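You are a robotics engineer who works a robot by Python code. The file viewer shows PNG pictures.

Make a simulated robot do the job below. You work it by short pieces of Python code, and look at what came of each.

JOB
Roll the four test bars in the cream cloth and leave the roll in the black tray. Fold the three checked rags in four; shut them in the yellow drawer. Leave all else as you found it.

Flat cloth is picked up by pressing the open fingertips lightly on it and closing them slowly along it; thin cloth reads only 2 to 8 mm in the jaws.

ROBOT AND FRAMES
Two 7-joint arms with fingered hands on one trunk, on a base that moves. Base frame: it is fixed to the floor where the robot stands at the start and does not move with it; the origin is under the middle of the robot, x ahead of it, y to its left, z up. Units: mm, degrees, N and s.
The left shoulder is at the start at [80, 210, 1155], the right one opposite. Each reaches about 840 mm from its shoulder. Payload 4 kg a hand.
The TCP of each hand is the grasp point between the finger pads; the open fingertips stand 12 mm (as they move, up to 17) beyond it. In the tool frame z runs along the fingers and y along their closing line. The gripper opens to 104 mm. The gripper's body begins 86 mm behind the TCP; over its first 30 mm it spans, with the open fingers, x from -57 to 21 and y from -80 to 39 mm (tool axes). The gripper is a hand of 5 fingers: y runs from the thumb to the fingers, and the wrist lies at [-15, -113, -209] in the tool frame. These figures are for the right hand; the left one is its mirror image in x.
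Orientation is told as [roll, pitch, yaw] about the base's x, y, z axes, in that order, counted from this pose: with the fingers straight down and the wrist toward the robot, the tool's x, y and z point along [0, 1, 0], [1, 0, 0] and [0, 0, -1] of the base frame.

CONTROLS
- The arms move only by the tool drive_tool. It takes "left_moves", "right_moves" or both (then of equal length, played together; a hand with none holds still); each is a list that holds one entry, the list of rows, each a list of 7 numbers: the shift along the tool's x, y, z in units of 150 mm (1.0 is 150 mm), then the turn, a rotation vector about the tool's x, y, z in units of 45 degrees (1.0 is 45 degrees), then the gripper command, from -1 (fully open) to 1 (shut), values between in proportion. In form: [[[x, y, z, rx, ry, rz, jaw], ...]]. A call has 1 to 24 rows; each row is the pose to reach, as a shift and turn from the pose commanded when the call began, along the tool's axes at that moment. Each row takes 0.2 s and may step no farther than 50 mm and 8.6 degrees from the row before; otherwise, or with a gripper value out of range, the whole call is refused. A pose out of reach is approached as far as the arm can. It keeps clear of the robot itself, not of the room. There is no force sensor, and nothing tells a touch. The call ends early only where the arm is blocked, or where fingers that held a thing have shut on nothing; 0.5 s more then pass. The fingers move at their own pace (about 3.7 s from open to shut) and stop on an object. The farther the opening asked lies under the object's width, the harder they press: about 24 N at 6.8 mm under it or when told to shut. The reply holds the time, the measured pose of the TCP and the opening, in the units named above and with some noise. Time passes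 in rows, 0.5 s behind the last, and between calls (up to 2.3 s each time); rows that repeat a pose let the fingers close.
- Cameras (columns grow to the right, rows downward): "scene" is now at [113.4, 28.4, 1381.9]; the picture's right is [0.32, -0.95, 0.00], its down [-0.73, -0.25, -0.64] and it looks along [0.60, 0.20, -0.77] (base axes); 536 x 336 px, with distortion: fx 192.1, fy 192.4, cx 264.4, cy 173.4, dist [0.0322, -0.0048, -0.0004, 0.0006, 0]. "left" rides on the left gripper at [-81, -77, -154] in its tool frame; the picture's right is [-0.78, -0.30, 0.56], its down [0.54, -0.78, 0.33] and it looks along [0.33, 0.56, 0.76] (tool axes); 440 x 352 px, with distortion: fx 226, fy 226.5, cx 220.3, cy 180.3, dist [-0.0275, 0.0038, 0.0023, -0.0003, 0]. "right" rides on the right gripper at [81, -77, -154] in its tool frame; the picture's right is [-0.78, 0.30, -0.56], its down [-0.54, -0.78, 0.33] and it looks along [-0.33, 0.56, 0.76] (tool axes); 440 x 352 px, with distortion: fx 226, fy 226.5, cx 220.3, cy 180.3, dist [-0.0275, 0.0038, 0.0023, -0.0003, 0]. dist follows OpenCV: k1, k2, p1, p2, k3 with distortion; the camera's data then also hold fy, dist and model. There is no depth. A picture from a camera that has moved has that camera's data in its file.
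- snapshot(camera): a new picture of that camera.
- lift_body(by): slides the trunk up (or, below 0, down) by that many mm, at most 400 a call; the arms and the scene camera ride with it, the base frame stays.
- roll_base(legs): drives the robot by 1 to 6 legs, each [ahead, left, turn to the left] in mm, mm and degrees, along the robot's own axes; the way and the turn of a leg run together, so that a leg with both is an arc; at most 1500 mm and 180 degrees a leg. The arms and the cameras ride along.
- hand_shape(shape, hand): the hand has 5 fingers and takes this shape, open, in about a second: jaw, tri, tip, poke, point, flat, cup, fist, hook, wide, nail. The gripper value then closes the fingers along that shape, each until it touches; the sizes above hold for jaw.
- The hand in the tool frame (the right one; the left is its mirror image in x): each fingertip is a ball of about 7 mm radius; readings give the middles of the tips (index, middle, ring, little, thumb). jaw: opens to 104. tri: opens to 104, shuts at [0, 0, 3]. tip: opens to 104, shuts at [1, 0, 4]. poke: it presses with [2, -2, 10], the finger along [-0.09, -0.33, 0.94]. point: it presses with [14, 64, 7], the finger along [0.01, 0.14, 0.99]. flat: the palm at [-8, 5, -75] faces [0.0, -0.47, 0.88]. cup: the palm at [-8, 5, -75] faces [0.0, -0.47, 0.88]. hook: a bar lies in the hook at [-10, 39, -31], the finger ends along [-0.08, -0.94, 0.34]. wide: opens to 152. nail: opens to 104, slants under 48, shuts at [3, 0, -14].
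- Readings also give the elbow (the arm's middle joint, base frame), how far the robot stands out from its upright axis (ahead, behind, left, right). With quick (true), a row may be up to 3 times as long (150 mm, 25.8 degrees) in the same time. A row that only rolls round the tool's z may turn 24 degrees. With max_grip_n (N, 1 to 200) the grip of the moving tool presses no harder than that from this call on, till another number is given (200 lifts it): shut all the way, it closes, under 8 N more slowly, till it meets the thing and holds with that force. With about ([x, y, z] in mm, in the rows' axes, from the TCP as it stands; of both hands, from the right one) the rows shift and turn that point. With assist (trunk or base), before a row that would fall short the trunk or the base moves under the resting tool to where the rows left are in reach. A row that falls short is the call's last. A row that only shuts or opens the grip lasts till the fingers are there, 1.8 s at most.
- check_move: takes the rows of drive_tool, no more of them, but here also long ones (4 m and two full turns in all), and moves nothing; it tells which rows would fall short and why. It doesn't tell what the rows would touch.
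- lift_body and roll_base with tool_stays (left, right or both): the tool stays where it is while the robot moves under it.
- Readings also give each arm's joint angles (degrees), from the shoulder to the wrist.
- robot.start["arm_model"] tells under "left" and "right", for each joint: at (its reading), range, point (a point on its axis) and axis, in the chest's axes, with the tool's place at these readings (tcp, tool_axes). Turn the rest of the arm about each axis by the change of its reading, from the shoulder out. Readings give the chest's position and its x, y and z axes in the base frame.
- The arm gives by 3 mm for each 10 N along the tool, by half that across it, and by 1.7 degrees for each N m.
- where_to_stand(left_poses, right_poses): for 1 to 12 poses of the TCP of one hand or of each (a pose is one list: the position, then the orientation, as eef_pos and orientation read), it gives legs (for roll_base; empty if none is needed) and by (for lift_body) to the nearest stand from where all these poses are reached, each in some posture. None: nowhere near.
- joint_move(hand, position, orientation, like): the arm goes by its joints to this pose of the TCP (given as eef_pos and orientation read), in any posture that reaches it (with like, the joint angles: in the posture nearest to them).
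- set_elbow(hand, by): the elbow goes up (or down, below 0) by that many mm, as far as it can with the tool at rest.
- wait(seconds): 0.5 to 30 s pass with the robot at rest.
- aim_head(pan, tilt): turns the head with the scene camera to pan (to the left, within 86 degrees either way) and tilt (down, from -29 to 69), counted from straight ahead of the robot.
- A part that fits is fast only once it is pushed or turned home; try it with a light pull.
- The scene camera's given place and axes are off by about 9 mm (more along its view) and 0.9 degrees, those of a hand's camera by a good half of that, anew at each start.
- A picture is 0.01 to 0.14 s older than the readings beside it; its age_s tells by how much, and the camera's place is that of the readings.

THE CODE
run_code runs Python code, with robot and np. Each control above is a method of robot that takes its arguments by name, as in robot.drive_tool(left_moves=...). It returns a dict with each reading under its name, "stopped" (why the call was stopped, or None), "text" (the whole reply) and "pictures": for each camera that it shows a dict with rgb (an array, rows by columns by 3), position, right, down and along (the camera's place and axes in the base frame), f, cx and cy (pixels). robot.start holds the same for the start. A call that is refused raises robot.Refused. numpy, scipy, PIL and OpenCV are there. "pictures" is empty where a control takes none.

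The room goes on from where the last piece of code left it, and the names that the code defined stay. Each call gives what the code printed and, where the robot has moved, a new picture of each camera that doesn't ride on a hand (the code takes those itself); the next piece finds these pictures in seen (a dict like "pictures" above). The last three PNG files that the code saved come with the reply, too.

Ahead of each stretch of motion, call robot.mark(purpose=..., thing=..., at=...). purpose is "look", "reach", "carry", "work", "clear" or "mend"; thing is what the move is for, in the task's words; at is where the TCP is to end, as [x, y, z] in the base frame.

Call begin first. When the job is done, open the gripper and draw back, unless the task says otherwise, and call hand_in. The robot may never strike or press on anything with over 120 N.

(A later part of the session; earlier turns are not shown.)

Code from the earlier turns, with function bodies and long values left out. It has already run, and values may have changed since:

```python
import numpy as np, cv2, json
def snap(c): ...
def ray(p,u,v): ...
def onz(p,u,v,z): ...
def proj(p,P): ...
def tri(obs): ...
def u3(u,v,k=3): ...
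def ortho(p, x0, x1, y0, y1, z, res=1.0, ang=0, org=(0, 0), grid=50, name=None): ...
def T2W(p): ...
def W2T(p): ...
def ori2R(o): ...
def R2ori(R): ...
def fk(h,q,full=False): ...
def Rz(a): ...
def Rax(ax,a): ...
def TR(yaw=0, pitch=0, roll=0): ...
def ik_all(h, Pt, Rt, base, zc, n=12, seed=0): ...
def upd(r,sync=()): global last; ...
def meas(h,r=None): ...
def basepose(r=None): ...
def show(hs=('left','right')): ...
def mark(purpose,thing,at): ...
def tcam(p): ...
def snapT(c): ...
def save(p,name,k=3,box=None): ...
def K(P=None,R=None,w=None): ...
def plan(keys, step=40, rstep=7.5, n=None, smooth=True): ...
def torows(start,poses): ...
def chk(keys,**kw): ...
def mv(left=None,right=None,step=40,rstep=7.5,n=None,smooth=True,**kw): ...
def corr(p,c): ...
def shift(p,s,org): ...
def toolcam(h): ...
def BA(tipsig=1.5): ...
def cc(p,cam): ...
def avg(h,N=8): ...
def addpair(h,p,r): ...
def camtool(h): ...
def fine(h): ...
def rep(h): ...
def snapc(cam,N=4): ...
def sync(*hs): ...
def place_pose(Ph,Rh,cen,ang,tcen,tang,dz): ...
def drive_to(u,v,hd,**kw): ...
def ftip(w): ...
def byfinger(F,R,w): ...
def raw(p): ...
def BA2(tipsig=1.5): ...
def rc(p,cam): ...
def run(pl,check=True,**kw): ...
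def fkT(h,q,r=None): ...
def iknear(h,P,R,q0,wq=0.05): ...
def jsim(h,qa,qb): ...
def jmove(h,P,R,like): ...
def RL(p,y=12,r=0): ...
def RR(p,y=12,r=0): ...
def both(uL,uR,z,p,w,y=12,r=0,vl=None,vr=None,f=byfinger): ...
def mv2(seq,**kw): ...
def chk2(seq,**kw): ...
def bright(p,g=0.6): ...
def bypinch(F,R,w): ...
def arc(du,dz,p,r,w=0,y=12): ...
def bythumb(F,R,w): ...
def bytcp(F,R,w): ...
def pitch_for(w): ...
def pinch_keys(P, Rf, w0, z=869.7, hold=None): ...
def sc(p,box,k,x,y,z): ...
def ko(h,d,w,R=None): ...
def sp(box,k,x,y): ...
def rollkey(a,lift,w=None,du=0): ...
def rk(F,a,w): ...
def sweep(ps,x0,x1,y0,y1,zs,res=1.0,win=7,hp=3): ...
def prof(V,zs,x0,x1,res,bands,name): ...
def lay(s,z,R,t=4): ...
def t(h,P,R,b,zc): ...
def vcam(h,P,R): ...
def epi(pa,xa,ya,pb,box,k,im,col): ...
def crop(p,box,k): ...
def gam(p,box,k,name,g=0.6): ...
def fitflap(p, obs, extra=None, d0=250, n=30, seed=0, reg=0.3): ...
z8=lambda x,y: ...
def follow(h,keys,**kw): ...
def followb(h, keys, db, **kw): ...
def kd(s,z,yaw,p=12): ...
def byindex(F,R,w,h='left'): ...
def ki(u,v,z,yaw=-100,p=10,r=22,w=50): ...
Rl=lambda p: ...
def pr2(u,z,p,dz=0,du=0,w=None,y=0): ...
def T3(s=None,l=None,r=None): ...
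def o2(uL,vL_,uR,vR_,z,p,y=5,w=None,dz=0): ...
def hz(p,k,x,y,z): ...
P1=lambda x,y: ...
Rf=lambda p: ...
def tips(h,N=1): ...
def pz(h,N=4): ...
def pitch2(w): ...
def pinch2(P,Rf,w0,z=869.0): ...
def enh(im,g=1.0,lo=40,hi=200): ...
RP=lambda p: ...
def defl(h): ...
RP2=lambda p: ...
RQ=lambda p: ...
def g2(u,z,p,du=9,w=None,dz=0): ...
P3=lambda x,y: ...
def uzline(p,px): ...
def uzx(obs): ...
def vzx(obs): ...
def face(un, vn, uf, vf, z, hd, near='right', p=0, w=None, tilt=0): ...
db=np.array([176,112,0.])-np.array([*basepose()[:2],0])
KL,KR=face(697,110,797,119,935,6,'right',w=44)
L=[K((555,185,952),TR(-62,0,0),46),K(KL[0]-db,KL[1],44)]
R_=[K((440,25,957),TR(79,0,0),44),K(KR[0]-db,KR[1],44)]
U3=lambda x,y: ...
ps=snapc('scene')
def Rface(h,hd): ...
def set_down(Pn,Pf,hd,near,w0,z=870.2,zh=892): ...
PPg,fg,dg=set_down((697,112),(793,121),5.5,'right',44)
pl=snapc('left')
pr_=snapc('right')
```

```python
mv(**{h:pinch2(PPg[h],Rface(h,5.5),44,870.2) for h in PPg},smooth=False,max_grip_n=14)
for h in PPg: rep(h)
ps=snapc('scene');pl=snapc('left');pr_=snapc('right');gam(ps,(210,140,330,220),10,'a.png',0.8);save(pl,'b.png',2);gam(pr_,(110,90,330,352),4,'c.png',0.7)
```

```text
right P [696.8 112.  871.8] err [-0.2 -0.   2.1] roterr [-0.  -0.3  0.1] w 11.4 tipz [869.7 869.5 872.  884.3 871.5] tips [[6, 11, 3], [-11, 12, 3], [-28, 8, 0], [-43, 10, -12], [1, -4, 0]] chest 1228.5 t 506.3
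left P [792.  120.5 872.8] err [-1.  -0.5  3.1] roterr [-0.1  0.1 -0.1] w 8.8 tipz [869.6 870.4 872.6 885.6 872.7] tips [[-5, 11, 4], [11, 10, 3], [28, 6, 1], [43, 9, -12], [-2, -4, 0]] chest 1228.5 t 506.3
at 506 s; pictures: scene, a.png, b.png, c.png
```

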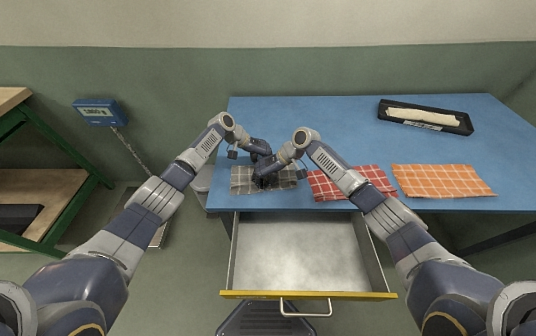

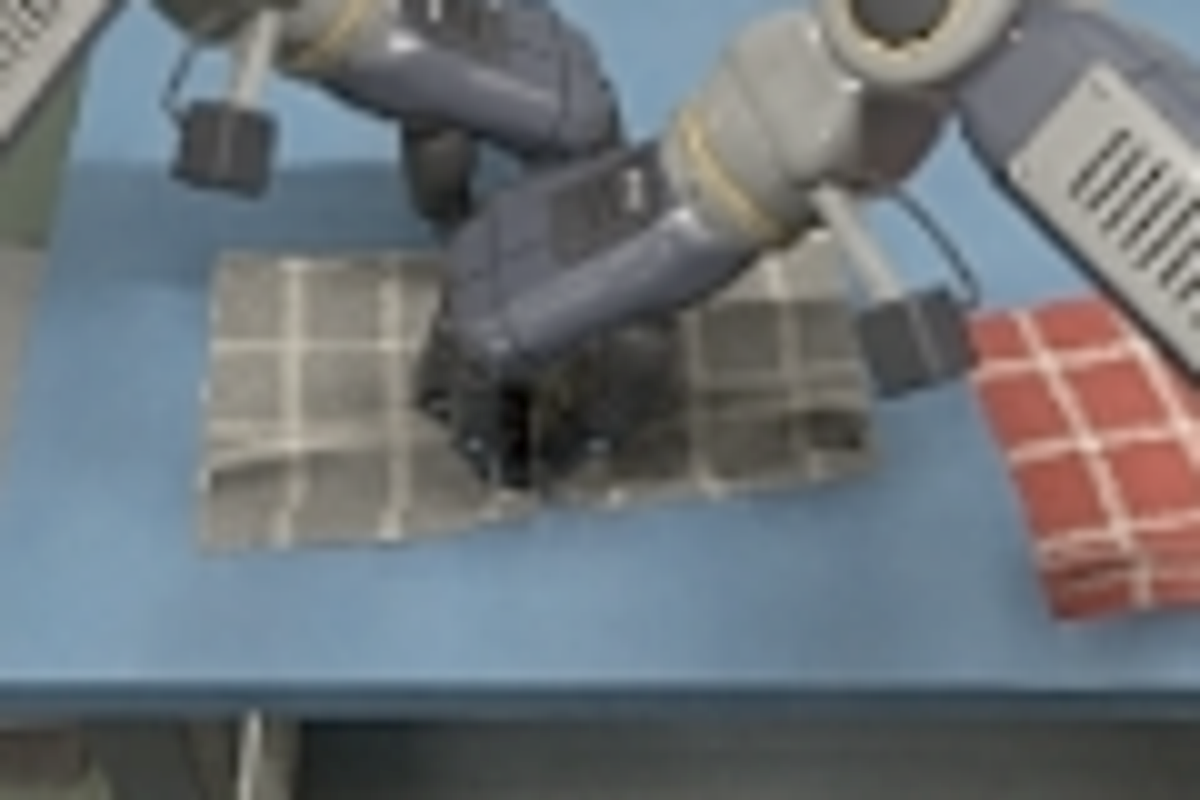

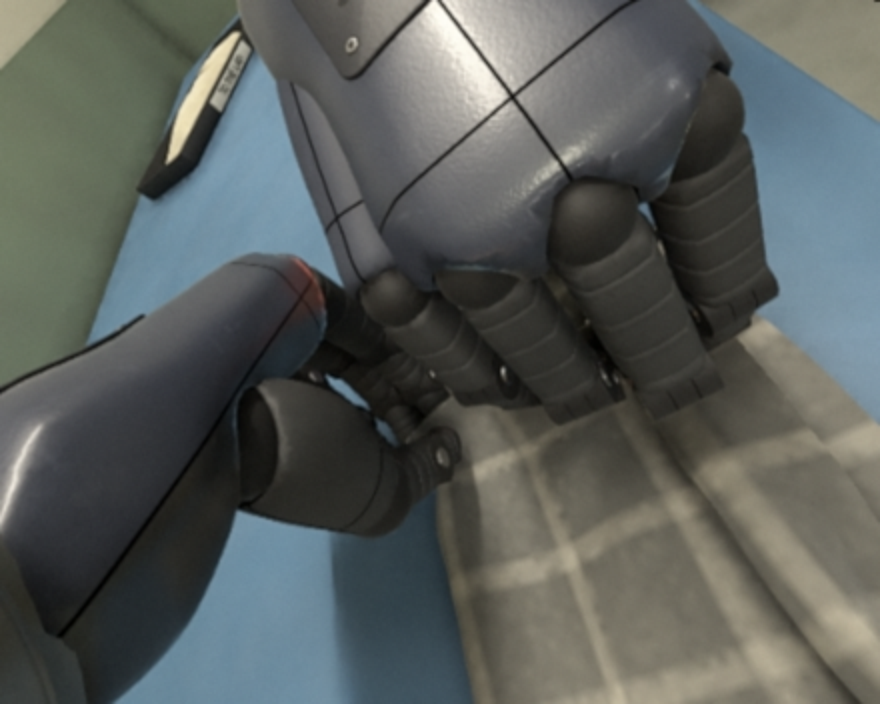

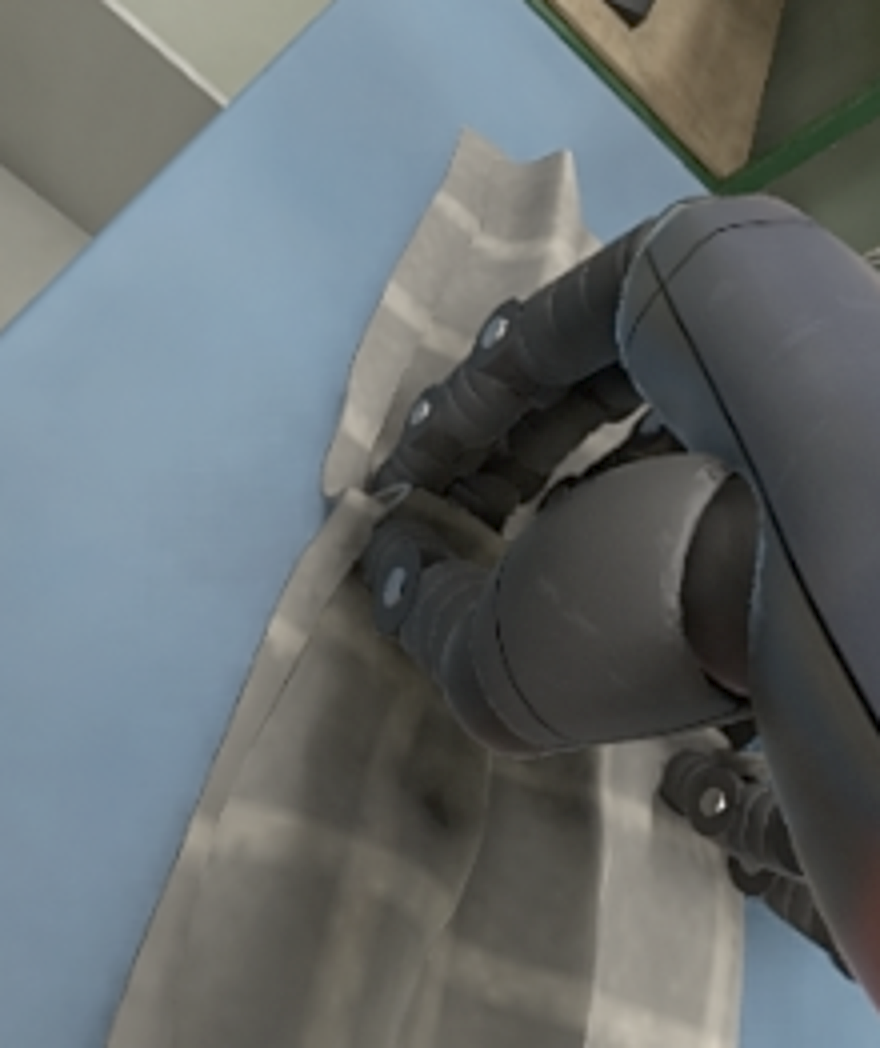

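```python
def fk2(u,v,z,hd=0,near='right',gap=96.4,p=0,tilt=0,w=None):
    d=np.array([np.cos(np.radians(hd)),np.sin(np.radians(hd))])*gap/2
    return face(u-d[0],v-d[1],u+d[0],v+d[1],z,hd,near,p,w,tilt)
def mv2(ks,**kw):
    L=[k[0] for k in ks];R_=[k[1] for k in ks]
    print(followb('left',L,(0,0)));print(followb('right',R_,(0,0)))
    return mv(left=L,right=R_,**kw)
mark('work','grey checked rag: second fold',[682,113,1035])
mv2([fk2(745,116.5,893,5.5,p=-4),fk2(742,116.5,965,4,p=-2),fk2(730,116,1035,2)],step=[8,20,22])
show()
ps=snapc('scene');pl=snapc('left');pr_=snapc('right');gam(ps,(210,90,340,220),8,'a.png',0.8);save(pl,'b.png',2);gam(pr_,(110,90,330,352),4,'c.png',0.7)
```

```text
([7, 76, -47, 44, 80, -88, -58], 'err', np.float64(0.0), 'margin', 27, 'elb', [541.0, 369.0, 1144.0], 'wrist', [789.0, 231.0, 1244.0])
([17, 69, -55, 73, 84, -88, -44], 'err', np.float64(0.0), 'margin', 27, 'elb', [514.0, -193.0, 1110.0], 'wrist', [701.0, 1.0, 1244.0])
t 509.1 base [1.758e+02 1.161e+02 1.000e-01] chest z 1228.2
left P [ 777.6  117.9 1036.8] ori [  0.2  -0.1 -87.8] err [-0.6  0.2  1.8] w 6.2 q [7.1, 75.9, -46.9, 46.4, 79.9, -88.0, -56.5] elb [ 539.  373. 1142.]
right P [ 682.5  113.9 1035.6] ori [ 0.  -0.1 92.2] err [ 0.7 -0.4  0.6] w 7.0 q [17.1, 69.3, -55.2, 74.2, 84.7, -88.5, -43.5] elb [ 513. -195. 1112.]
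at 512 s; pictures: scene, a.png, b.png, c.png
```

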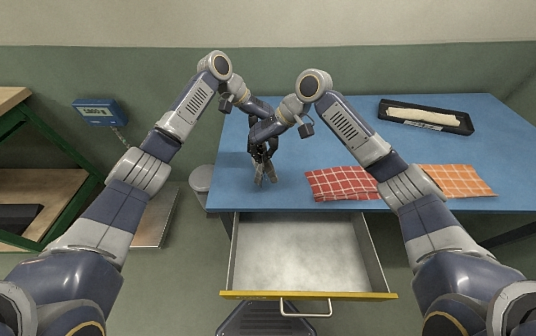

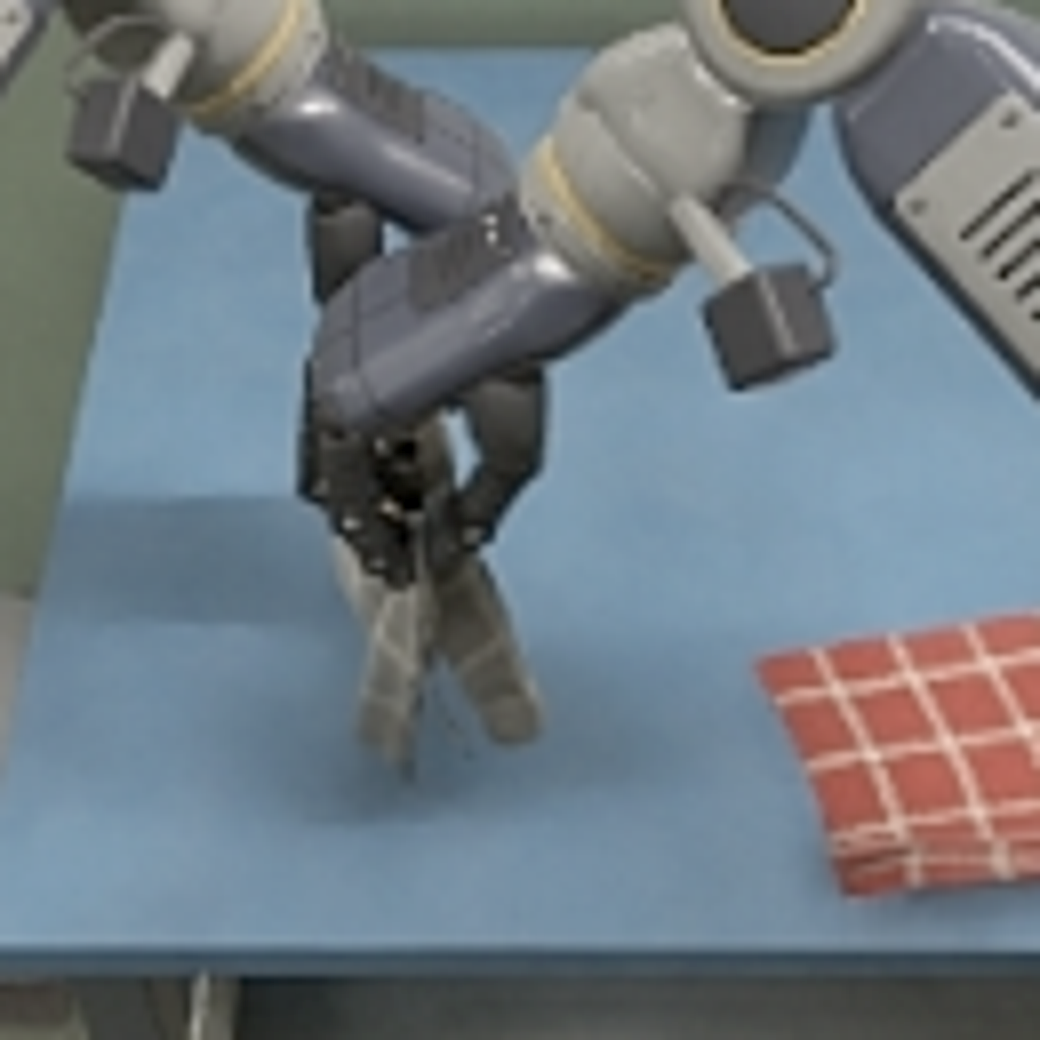

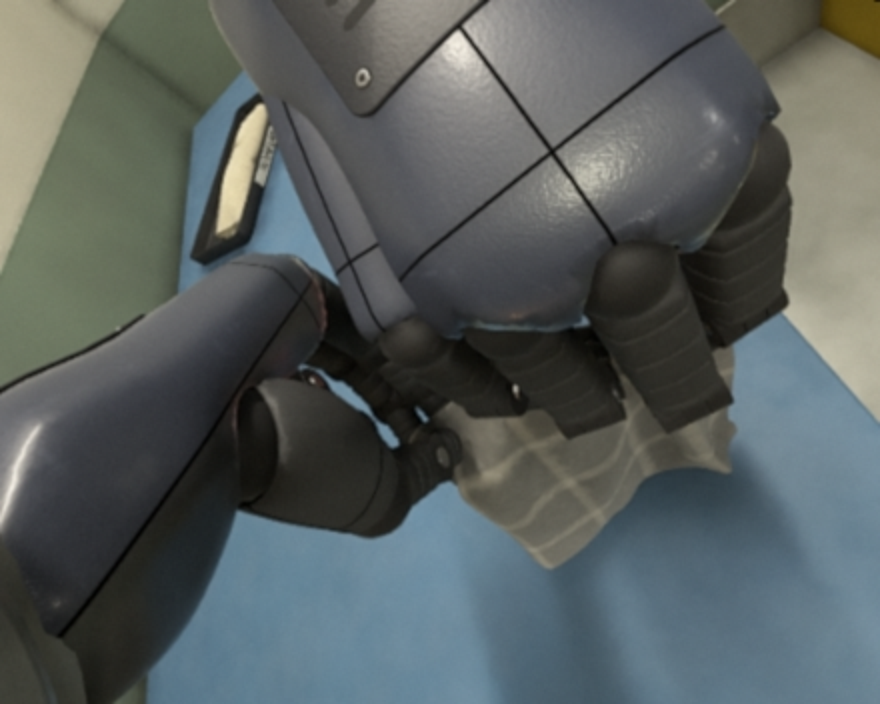

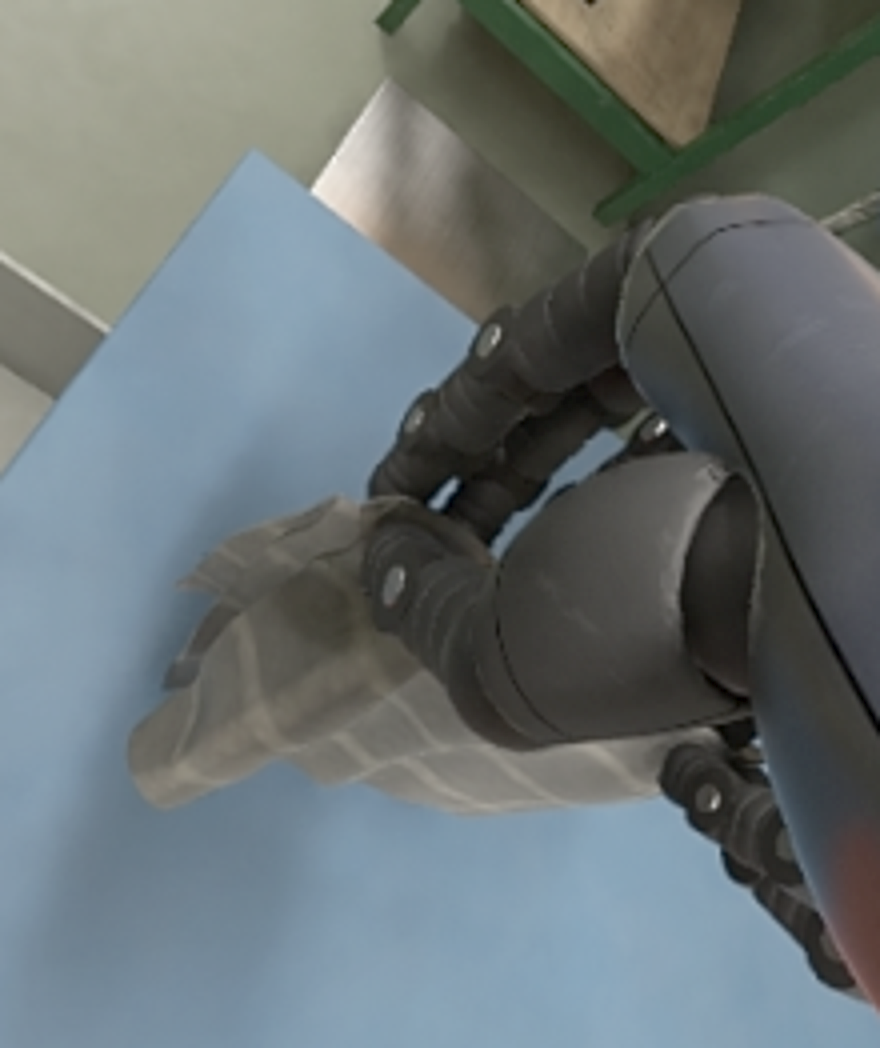

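```python
ks=[fk2(600,135,1030,0),fk2(490,160,1005,-0.8),fk2(472,172,950,-0.8),fk2(472,190,892,-0.8)]
ks2=[fk2(472,186,876,-0.8),fk2(472,142,850,-0.8,tilt=3),fk2(472,98,808,-0.8,tilt=8),fk2(472,60,770,-0.8,tilt=12),fk2(472,32,753,-0.8,tilt=14)]
for i in range(1,10):
    a=(ks+ks2)[:i];print(i,followb('left',[k[0] for k in a],(0,0)),'\n ',followb('right',[k[1] for k in a],(0,0)))
r=chk({'left':[k[0] for k in ks+ks2],'right':[k[1] for k in ks+ks2]})
```

```text
1 ([21, 61, -50, 86, 78, -94, -39], 'err', np.float64(0.0), 'margin', 21, 'elb', [491.0, 429.0, 1072.0], 'wrist', [663.0, 248.0, 1239.0]) 
  ([23, 60, -61, 105, 78, -88, -20], 'err', np.float64(0.0), 'margin', 27, 'elb', [484.0, -213.0, 1070.0], 'wrist', [567.0, 22.0, 1239.0])
2 ([34, 47, -56, 112, 75, -99, -31], 'err', np.float64(0.0), 'margin', 16, 'elb', [423.0, 455.0, 1015.0], 'wrist', [555.0, 272.0, 1214.0]) 
  ([20, 52, -71, 124, 64, -87, 0], 'err', np.float64(0.0), 'margin', 23, 'elb', [468.0, -197.0, 1039.0], 'wrist', [455.0, 47.0, 1214.0])
3 ([44, 35, -65, 115, 67, -97, -40], 'err', np.float64(0.0), 'margin', 16, 'elb', [364.0, 450.0, 978.0], 'wrist', [537.0, 284.0, 1159.0]) 
  ([25, 44, -84, 123, 53, -81, -3], 'err', np.float64(0.0), 'margin', 22, 'elb', [435.0, -202.0, 1010.0], 'wrist', [437.0, 59.0, 1159.0])
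4 ([56, 25, -73, 111, 60, -95, -53], 'err', np.float64(0.0), 'margin', 16, 'elb', [310.0, 436.0, 955.0], 'wrist', [537.0, 302.0, 1101.0]) 
  ([28, 38, -94, 116, 45, -72, -7], 'err', np.float64(0.0), 'margin', 22, 'elb', [411.0, -202.0, 992.0], 'wrist', [437.0, 77.0, 1101.0])
5 ([58, 23, -76, 109, 57, -94, -56], 'err', np.float64(0.0), 'margin', 16, 'elb', [301.0, 428.0, 951.0], 'wrist', [537.0, 298.0, 1085.0]) 
  ([31, 37, -98, 115, 44, -69, -9], 'err', np.float64(0.0), 'margin', 22, 'elb', [401.0, -210.0, 990.0], 'wrist', [437.0, 73.0, 1085.0])
6 ([47, 23, -77, 105, 51, -87, -50], 'err', np.float64(0.0), 'margin', 16, 'elb', [321.0, 419.0, 951.0], 'wrist', [537.0, 243.0, 1065.0]) 
  ([52, 42, -115, 117, 49, -57, -18], 'err', np.float64(0.0), 'margin', 22, 'elb', [369.0, -272.0, 1010.0], 'wrist', [437.0, 18.0, 1053.0])
7 ([32, 25, -77, 96, 44, -79, -42], 'err', np.float64(0.0), 'margin', 16, 'elb', [351.0, 405.0, 955.0], 'wrist', [536.0, 180.0, 1031.0]) 
  ([66, 51, -131, 113, 61, -37, -35], 'err', np.float64(0.0), 'margin', 16, 'elb', [339.0, -323.0, 1047.0], 'wrist', [437.0, -43.0, 1000.0])
8 ([18, 28, -75, 86, 42, -73, -35], 'err', np.float64(0.0), 'margin', 16, 'elb', [383.0, 383.0, 962.0], 'wrist', [536.0, 127.0, 998.0]) 
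  ([75, 53, -138, 106, 84, -30, -65], 'err', np.float64(0.1), 'margin', 9, 'elb', [306.0, -342.0, 1060.0], 'wrist', [437.0, -94.0, 951.0])
9 ([8, 32, -73, 79, 42, -69, -31], 'err', np.float64(0.0), 'margin', 16, 'elb', [406.0, 361.0, 970.0], 'wrist', [536.0, 91.0, 983.0]) 
  ([84, 52, -139, 101, 96, -35, -83], 'err', np.float64(0.1), 'margin', 8, 'elb', [267.0, -343.0, 1054.0], 'wrist', [437.0, -128.0, 929.0])
19 rows: every row is in reach
left fingertips at the last pose, as now bent (base frame): [[487.0, 169.0, 747.0], [502.0, 176.0, 749.0], [517.0, 183.0, 753.0], [533.0, 182.0, 764.0], [486.0, 182.0, 755.0]]
right fingertips at the last pose, as now bent (base frame): [[388.0, 162.0, 752.0], [405.0, 165.0, 753.0], [423.0, 166.0, 755.0], [437.0, 169.0, 767.0], [396.0, 148.0, 751.0]]
at 512 s; pictures: scene
```

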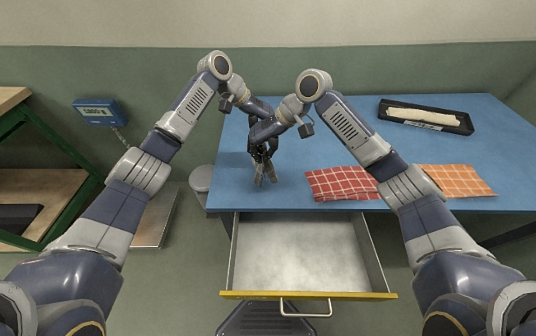

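```python
mark('carry','grey checked rag: into the yellow drawer',[424,32,753])
mv(left=[k[0] for k in ks],right=[k[1] for k in ks],step=[28,28,22,18])
show()
ps=snapc('scene');pl=snapc('left');pr_=snapc('right');gam(ps,(190,180,350,320),7,'a.png',0.8);save(pl,'b.png',2);save(pr_,'c.png',2)
```

```text
t 515.6 base [1.758e+02 1.161e+02 1.000e-01] chest z 1228.1
left P [518.8 189.2 893. ] ori [ -0.2  -0.3 -90.8] err [-1.4 -0.1  1. ] w 6.2 q [56.9, 26.5, -75.0, 111.2, 60.7, -94.6, -52.3] elb [310. 443. 957.]
right P [423.9 191.2 892.5] ori [ 0.2 -0.2 89.1] err [0.1 0.6 0.5] w 6.8 q [28.0, 38.2, -94.0, 116.7, 45.2, -71.4, -7.2] elb [ 409. -202.  993.]
at 517 s; pictures: scene, a.png, b.png, c.png
```

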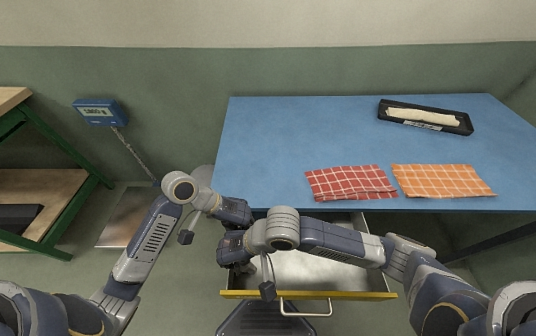

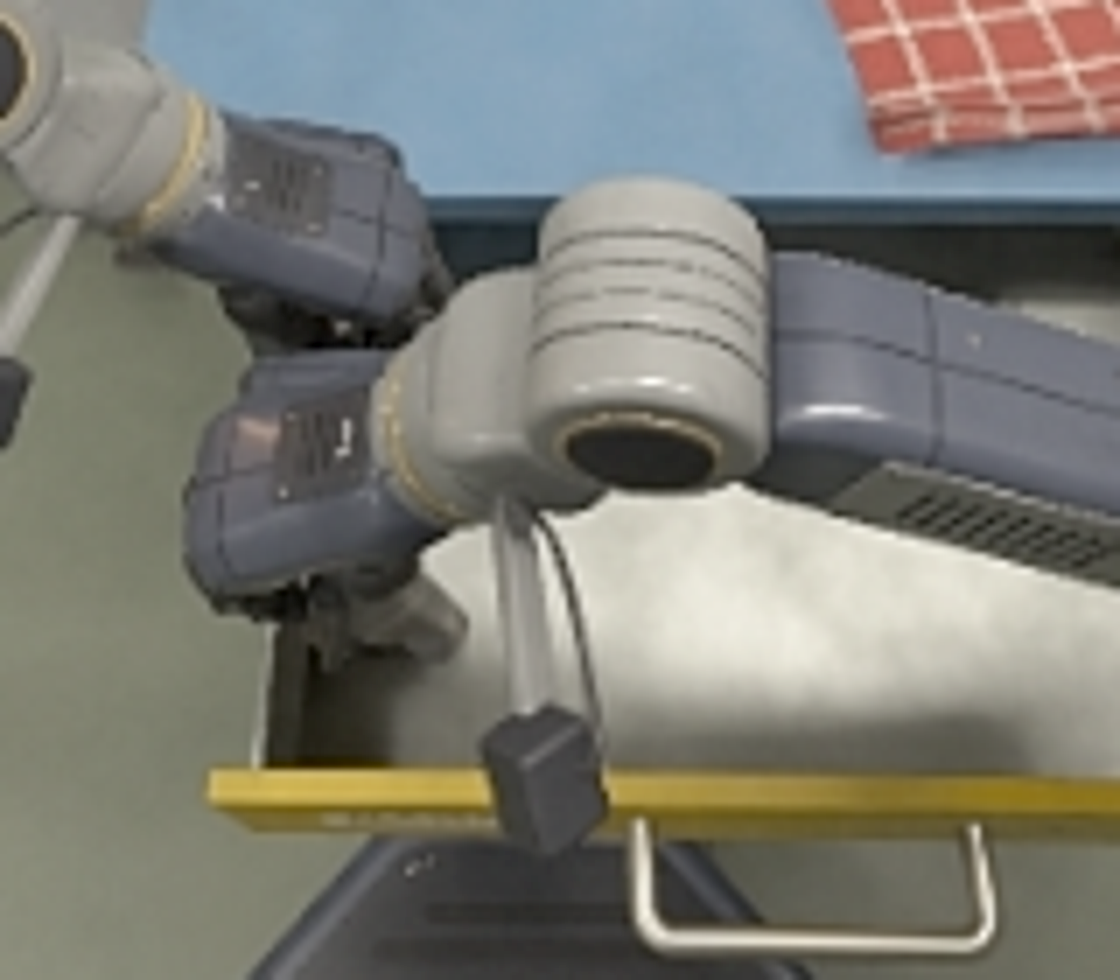

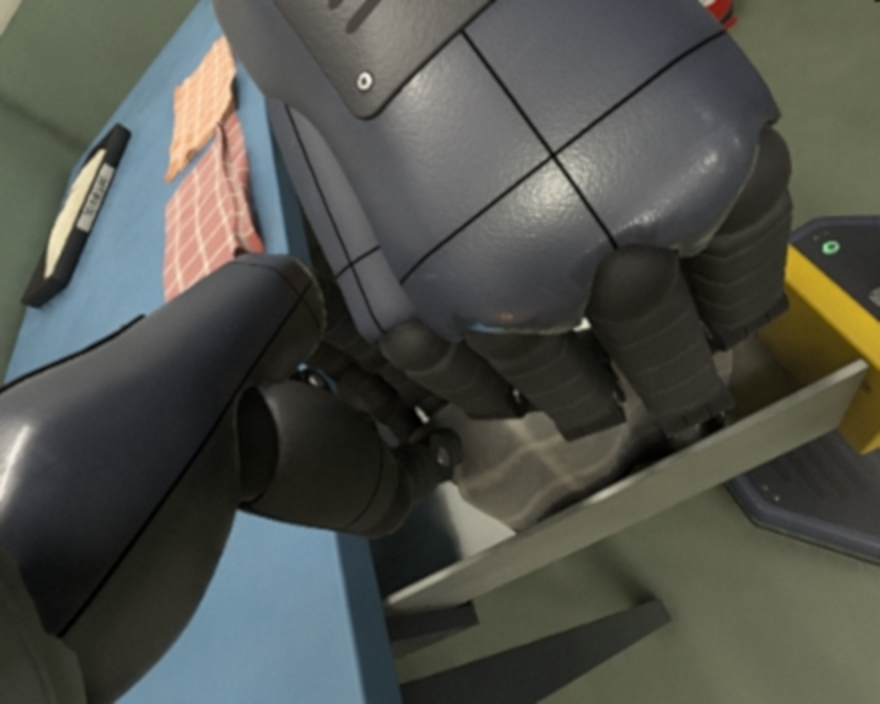

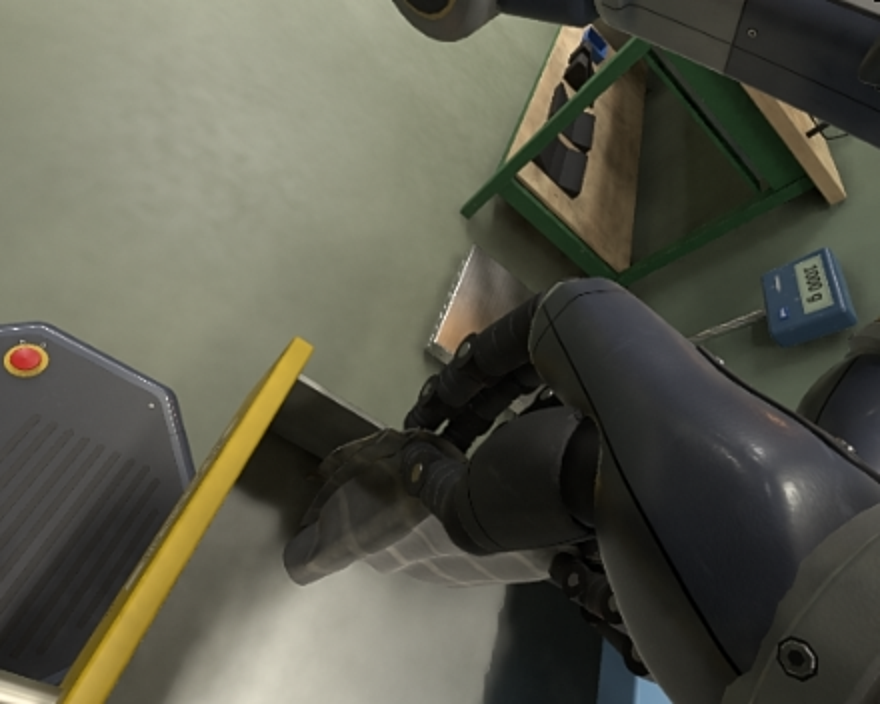

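```python
ks2=[fk2(472,186,874,-0.8),fk2(472,140,850,-0.8,tilt=3),fk2(472,96,810,-0.8,tilt=8),fk2(472,58,772,-0.8,tilt=12),fk2(472,28,754,-0.8,tilt=14)]
mv(left=[k[0] for k in ks2],right=[k[1] for k in ks2],step=17)
show()
ps=snapc('scene');pl=snapc('left');pr_=snapc('right');gam(ps,(200,190,360,320),7,'a.png',0.8);save(pl,'b.png',2);save(pr_,'c.png',2)
```

```text
t 521.3 base [1.758e+02 1.161e+02 1.000e-01] chest z 1228.2
left P [519.9  27.1 754. ] ori [  0.   14.2 -91. ] err [-0.3 -0.2 -0. ] w 6.2 q [6.5, 32.5, -73.0, 78.6, 41.9, -69.1, -29.7] elb [409. 360. 972.]
right P [424.7  28.8 754.7] ori [  0.2 -13.9  89. ] err [0.9 0.1 0.7] w 6.8 q [82.3, 53.9, -139.5, 101.2, 99.0, -33.0, -84.2] elb [ 274. -347. 1064.]
at 521 s; pictures: scene, a.png, b.png, c.png
```

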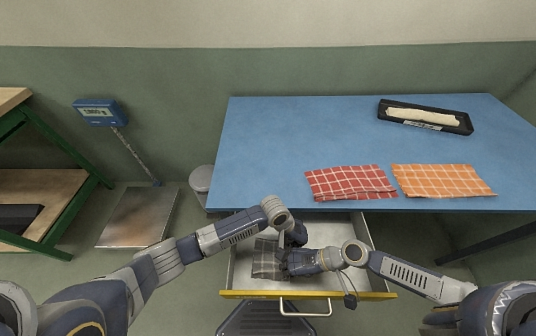

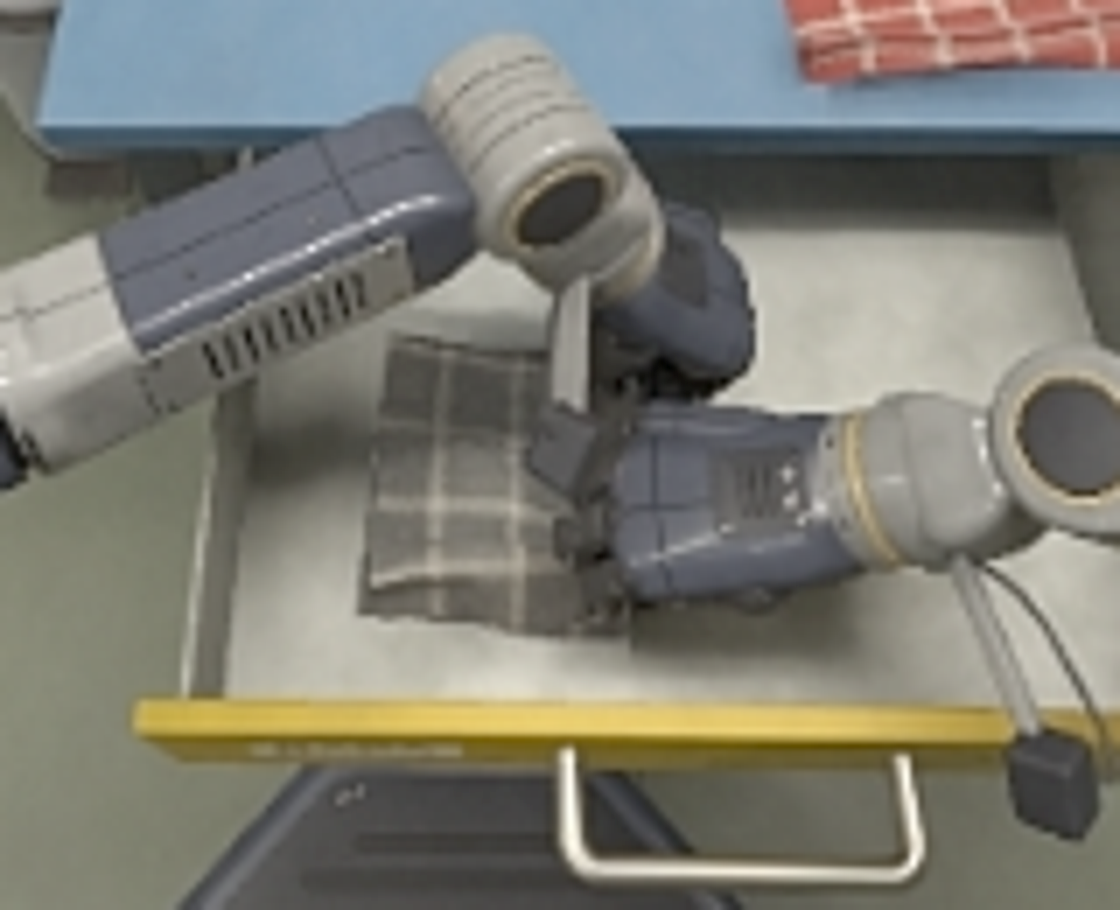

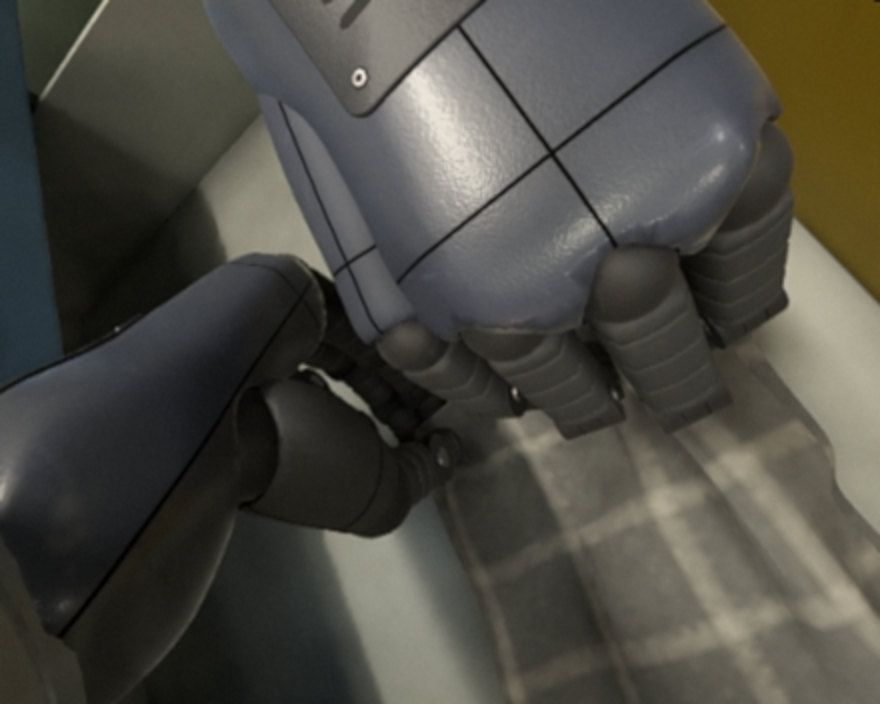

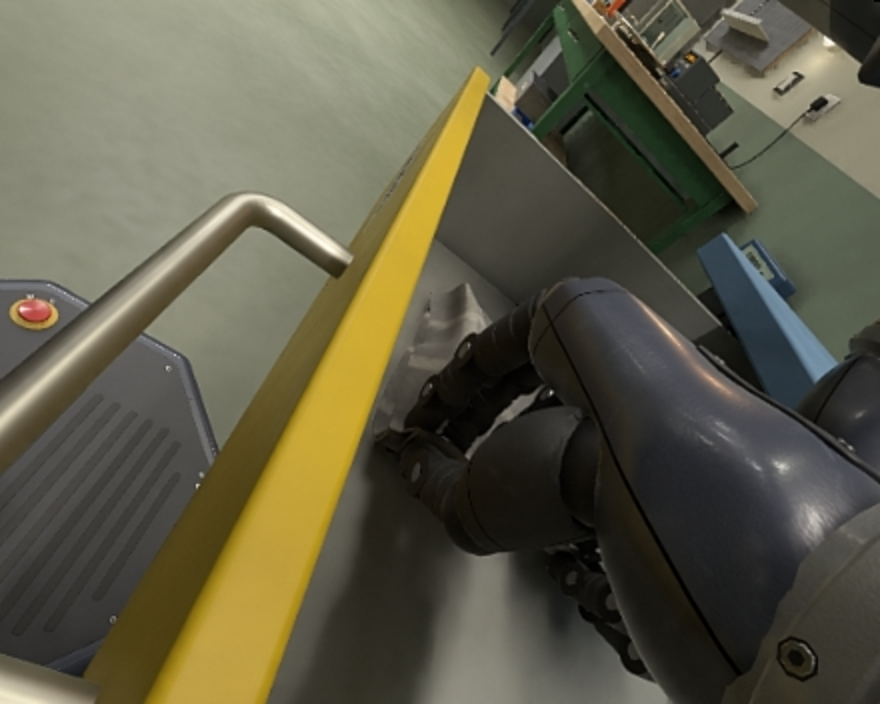

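```python
a=ortho(ps,600,840,-720,-20,865,0.5,grid=50,name='a.png')
db=np.array([176,-170,0.])-np.array([*basepose()[:2],0])
up=[fk2(472,26,790,-0.8,tilt=10,w=40),fk2(475,30,890,0,tilt=0,w=44),fk2(570,55,945,3,w=44),fk2(716-db[0],-210-db[1],935,5,gap=100,w=44)]
print(followb('left',[k[0] for k in up],(0,0)));print(followb('right',[k[1] for k in up],(0,0)))
```

```text
([3, 65, -48, 46, 73, -77, -57], 'err', np.float64(0.0), 'margin', 33, 'elb', [520.0, 351.0, 1089.0], 'wrist', [771.0, 195.0, 1144.0])
([31, 74, -87, 76, 104, -67, -57], 'err', np.float64(0.1), 'margin', 10, 'elb', [490.0, -264.0, 1142.0], 'wrist', [691.0, -40.0, 1144.0])
at 521 s; pictures: a.png
```

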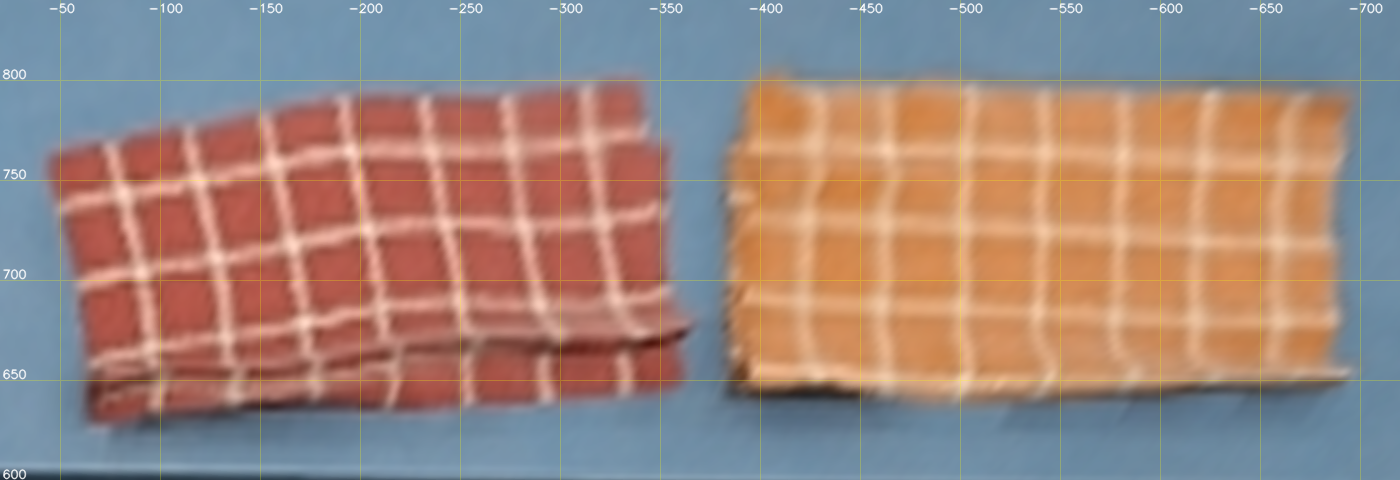

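```python
mark('clear','grey checked rag',[427,30,890])
a=fk2(472,27,755,-0.8,tilt=13,w=34)
mv(left=[a[0]],right=[a[1]],smooth=False)
print(last['left_grip_width'],last['right_grip_width'])
up=[fk2(472,26,790,-0.8,tilt=10,w=40),fk2(475,30,892,0,tilt=0,w=44),fk2(570,55,945,3,w=44),fk2(705-db[0],-202-db[1],935,5.6,gap=97,w=44)]
mv(left=[k[0] for k in up],right=[k[1] for k in up],step=[12,28,32,32])
ps=snapc('scene');gam(ps,(210,205,370,305),8,'a.png',0.8)
mark('reach','red checked rag: middle line of the strip',[657,-207,935])
drive_to(173,-170,0)
show()
ps=snapc('scene');pl=snapc('left');pr_=snapc('right');save(ps,'b.png',3);save(pr_,'c.png',2)
```

```text
25.1 26.8
leg [-3.100e+00 -2.862e+02 -1.000e-01]
t 529.2 base [ 174.1 -177.    -0.4] chest z 1228.5
left P [ 748.7 -200.   935.6] ori [  0.1   0.2 -84.6] err [-0.1 -0.  -0.3] w 42.0 q [6.7, 61.9, -48.7, 53.6, 71.6, -78.1, -53.4] elb [ 507.   80. 1076.]
right P [ 653.9 -210.2  935. ] ori [-0.2 -0.1 95.5] err [ 0.9 -0.1  0.2] w 41.6 q [31.5, 76.6, -90.9, 78.9, 106.8, -63.0, -56.2] elb [ 488. -556. 1159.]
at 529 s; pictures: scene, a.png, b.png, c.png
```

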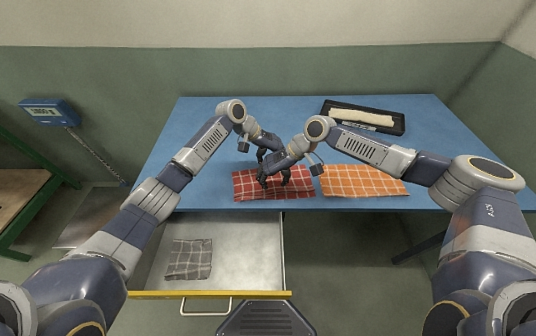

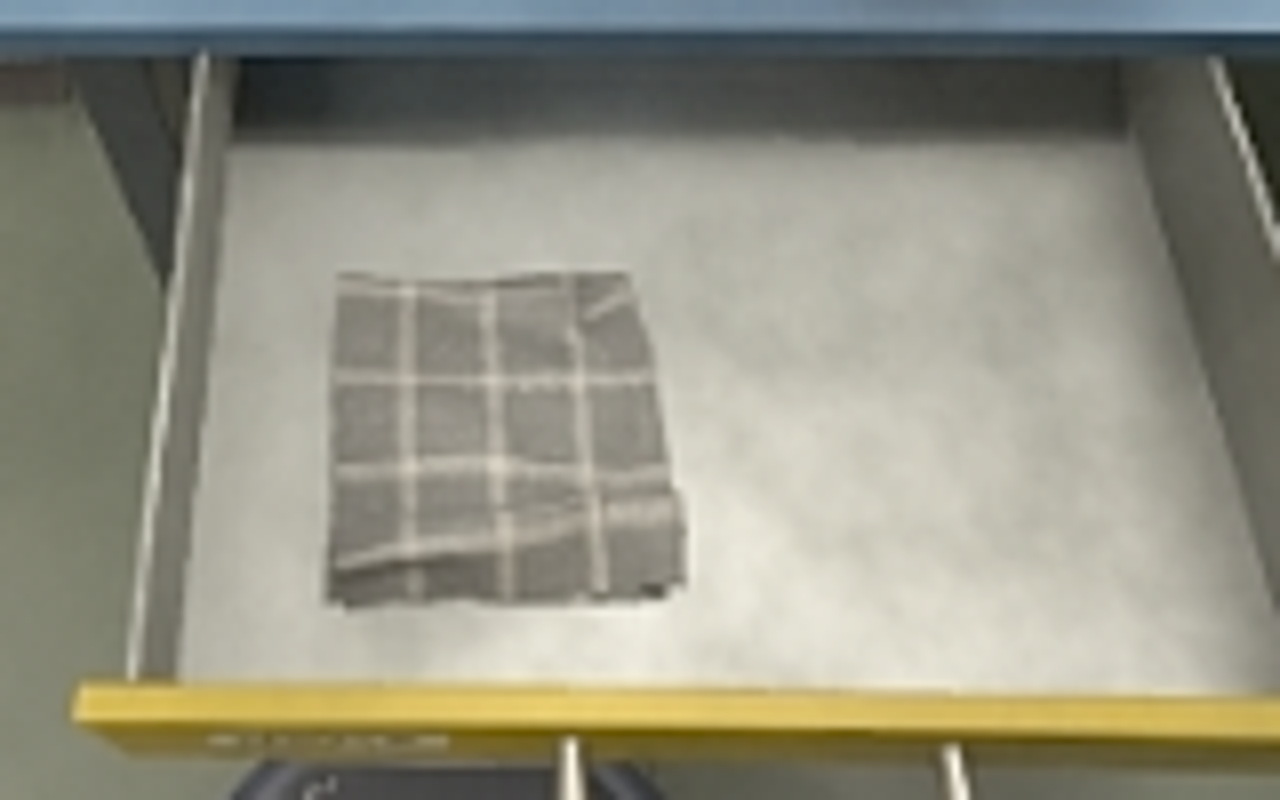

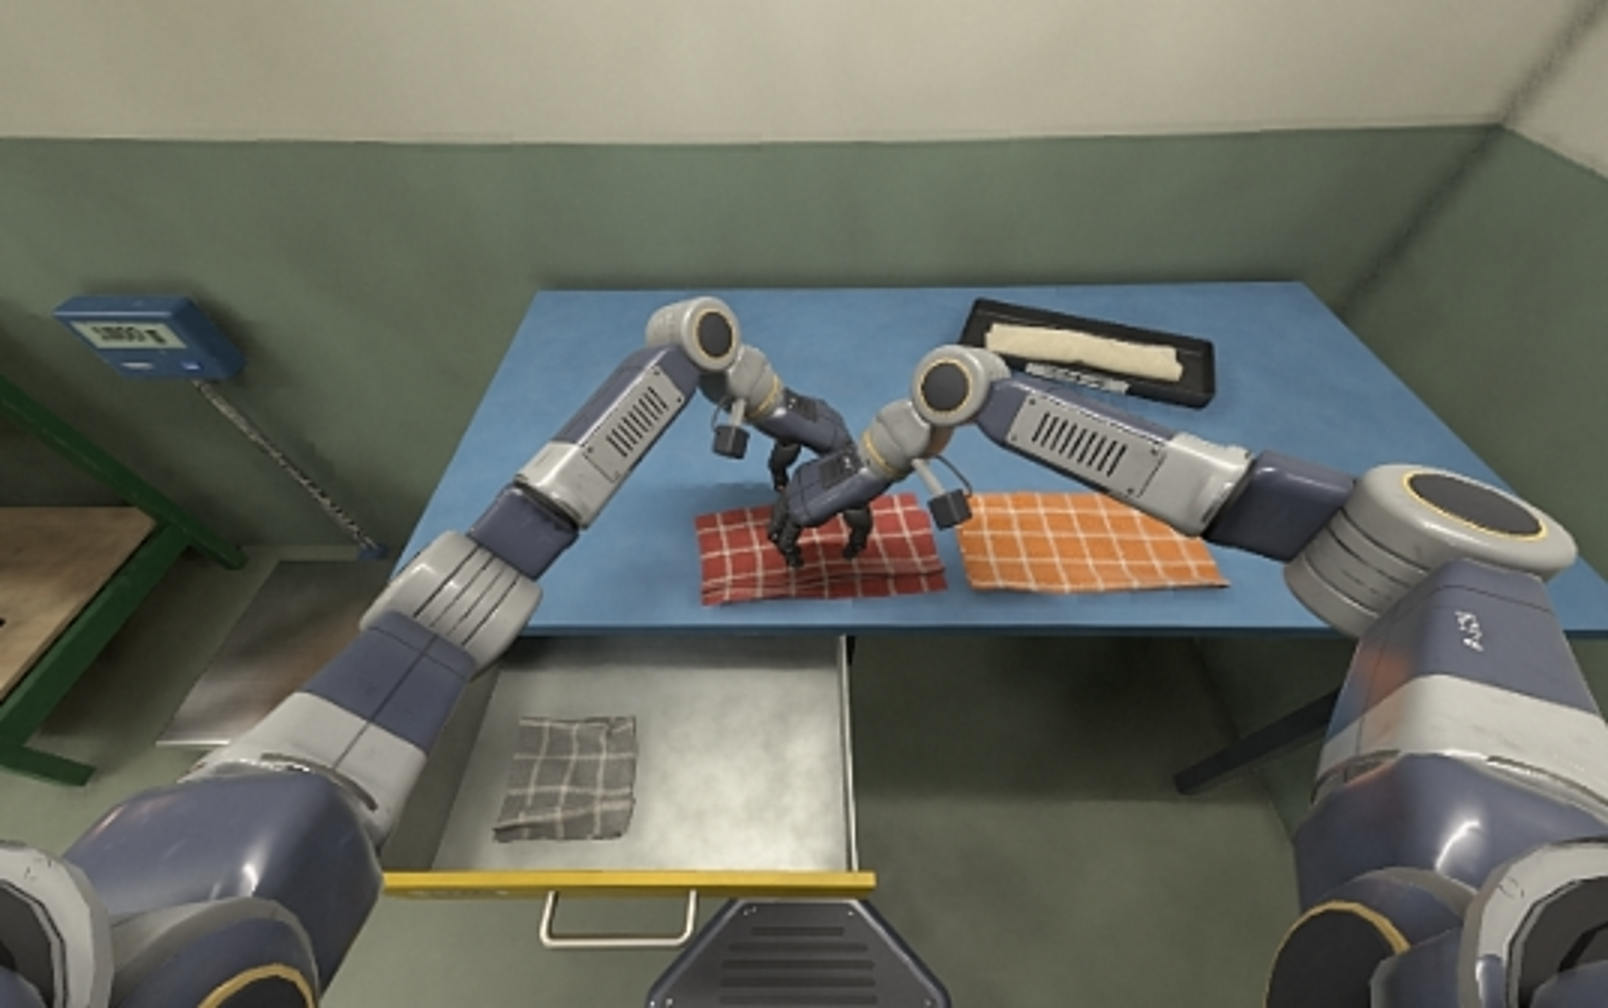

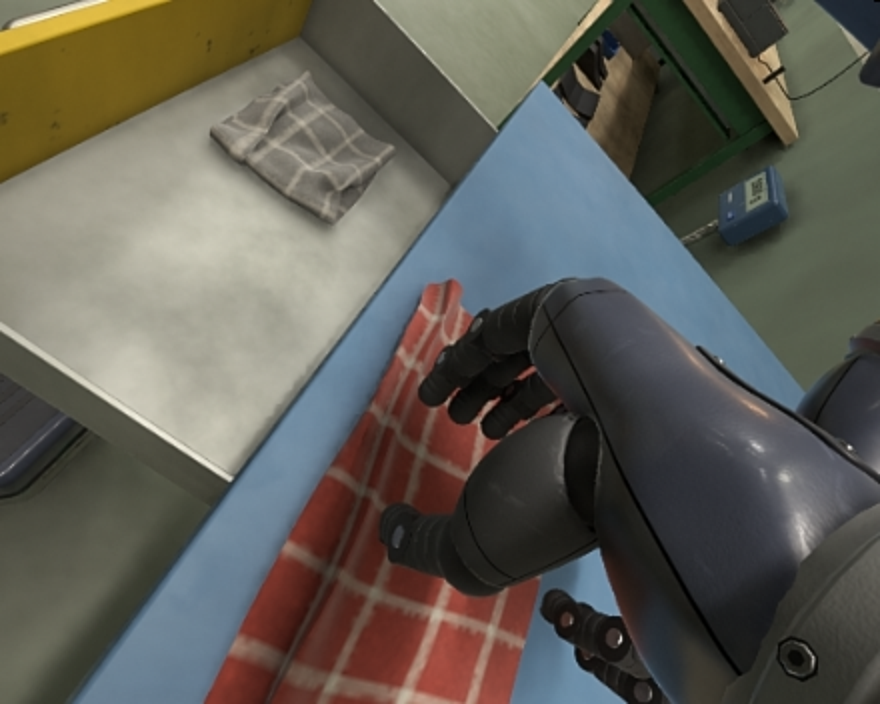

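```python
print([hz(pr_,2,*q,865).tolist() for q in[(427,285),(370,407),(331,472),(287,547),(238,647),(525,644)]])
PPr,fr,dr=set_down((657,-208),(753,-198.5),5.6,'right',44)
pl=snapc('left');pr_=snapc('right');save(pl,'b.png',2);gam(pr_,(110,90,330,352),4,'c.png',0.7)
```

```text
[[630.0, -72.0, 865.0], [640.0, -173.0, 865.0], [640.0, -216.0, 865.0], [640.0, -256.0, 865.0], [644.0, -297.0, 865.0], [793.0, -235.0, 865.0]]
free {'right': (0.02, 0.12), 'left': (0.07, 0.85)} pressed {'right': (0.11, 2.82), 'left': (0.13, 3.83)}
right P [ 656.5 -207.1  873. ] err [-0.5  0.9  2.8] roterr [-0.1 -0.1 -0.1] w 44.2 tipz [869.3 869.4 872.5 885.1 869.4] tips [[6, 28, 4], [-11, 29, 4], [-28, 29, 1], [-44, 31, -12], [0, -30, 3]] chest 1228.4 t 532.4
left P [ 753.2 -198.7  874. ] err [ 0.2 -0.2  3.8] roterr [ 0.1  0.1 -0.2] w 43.3 tipz [871.5 870.1 874.5 885.9 870.8] tips [[-6, 29, 3], [11, 29, 4], [28, 29, 0], [43, 31, -12], [0, -30, 3]] chest 1228.4 t 532.4
at 532 s; pictures: scene, b.png, c.png
```

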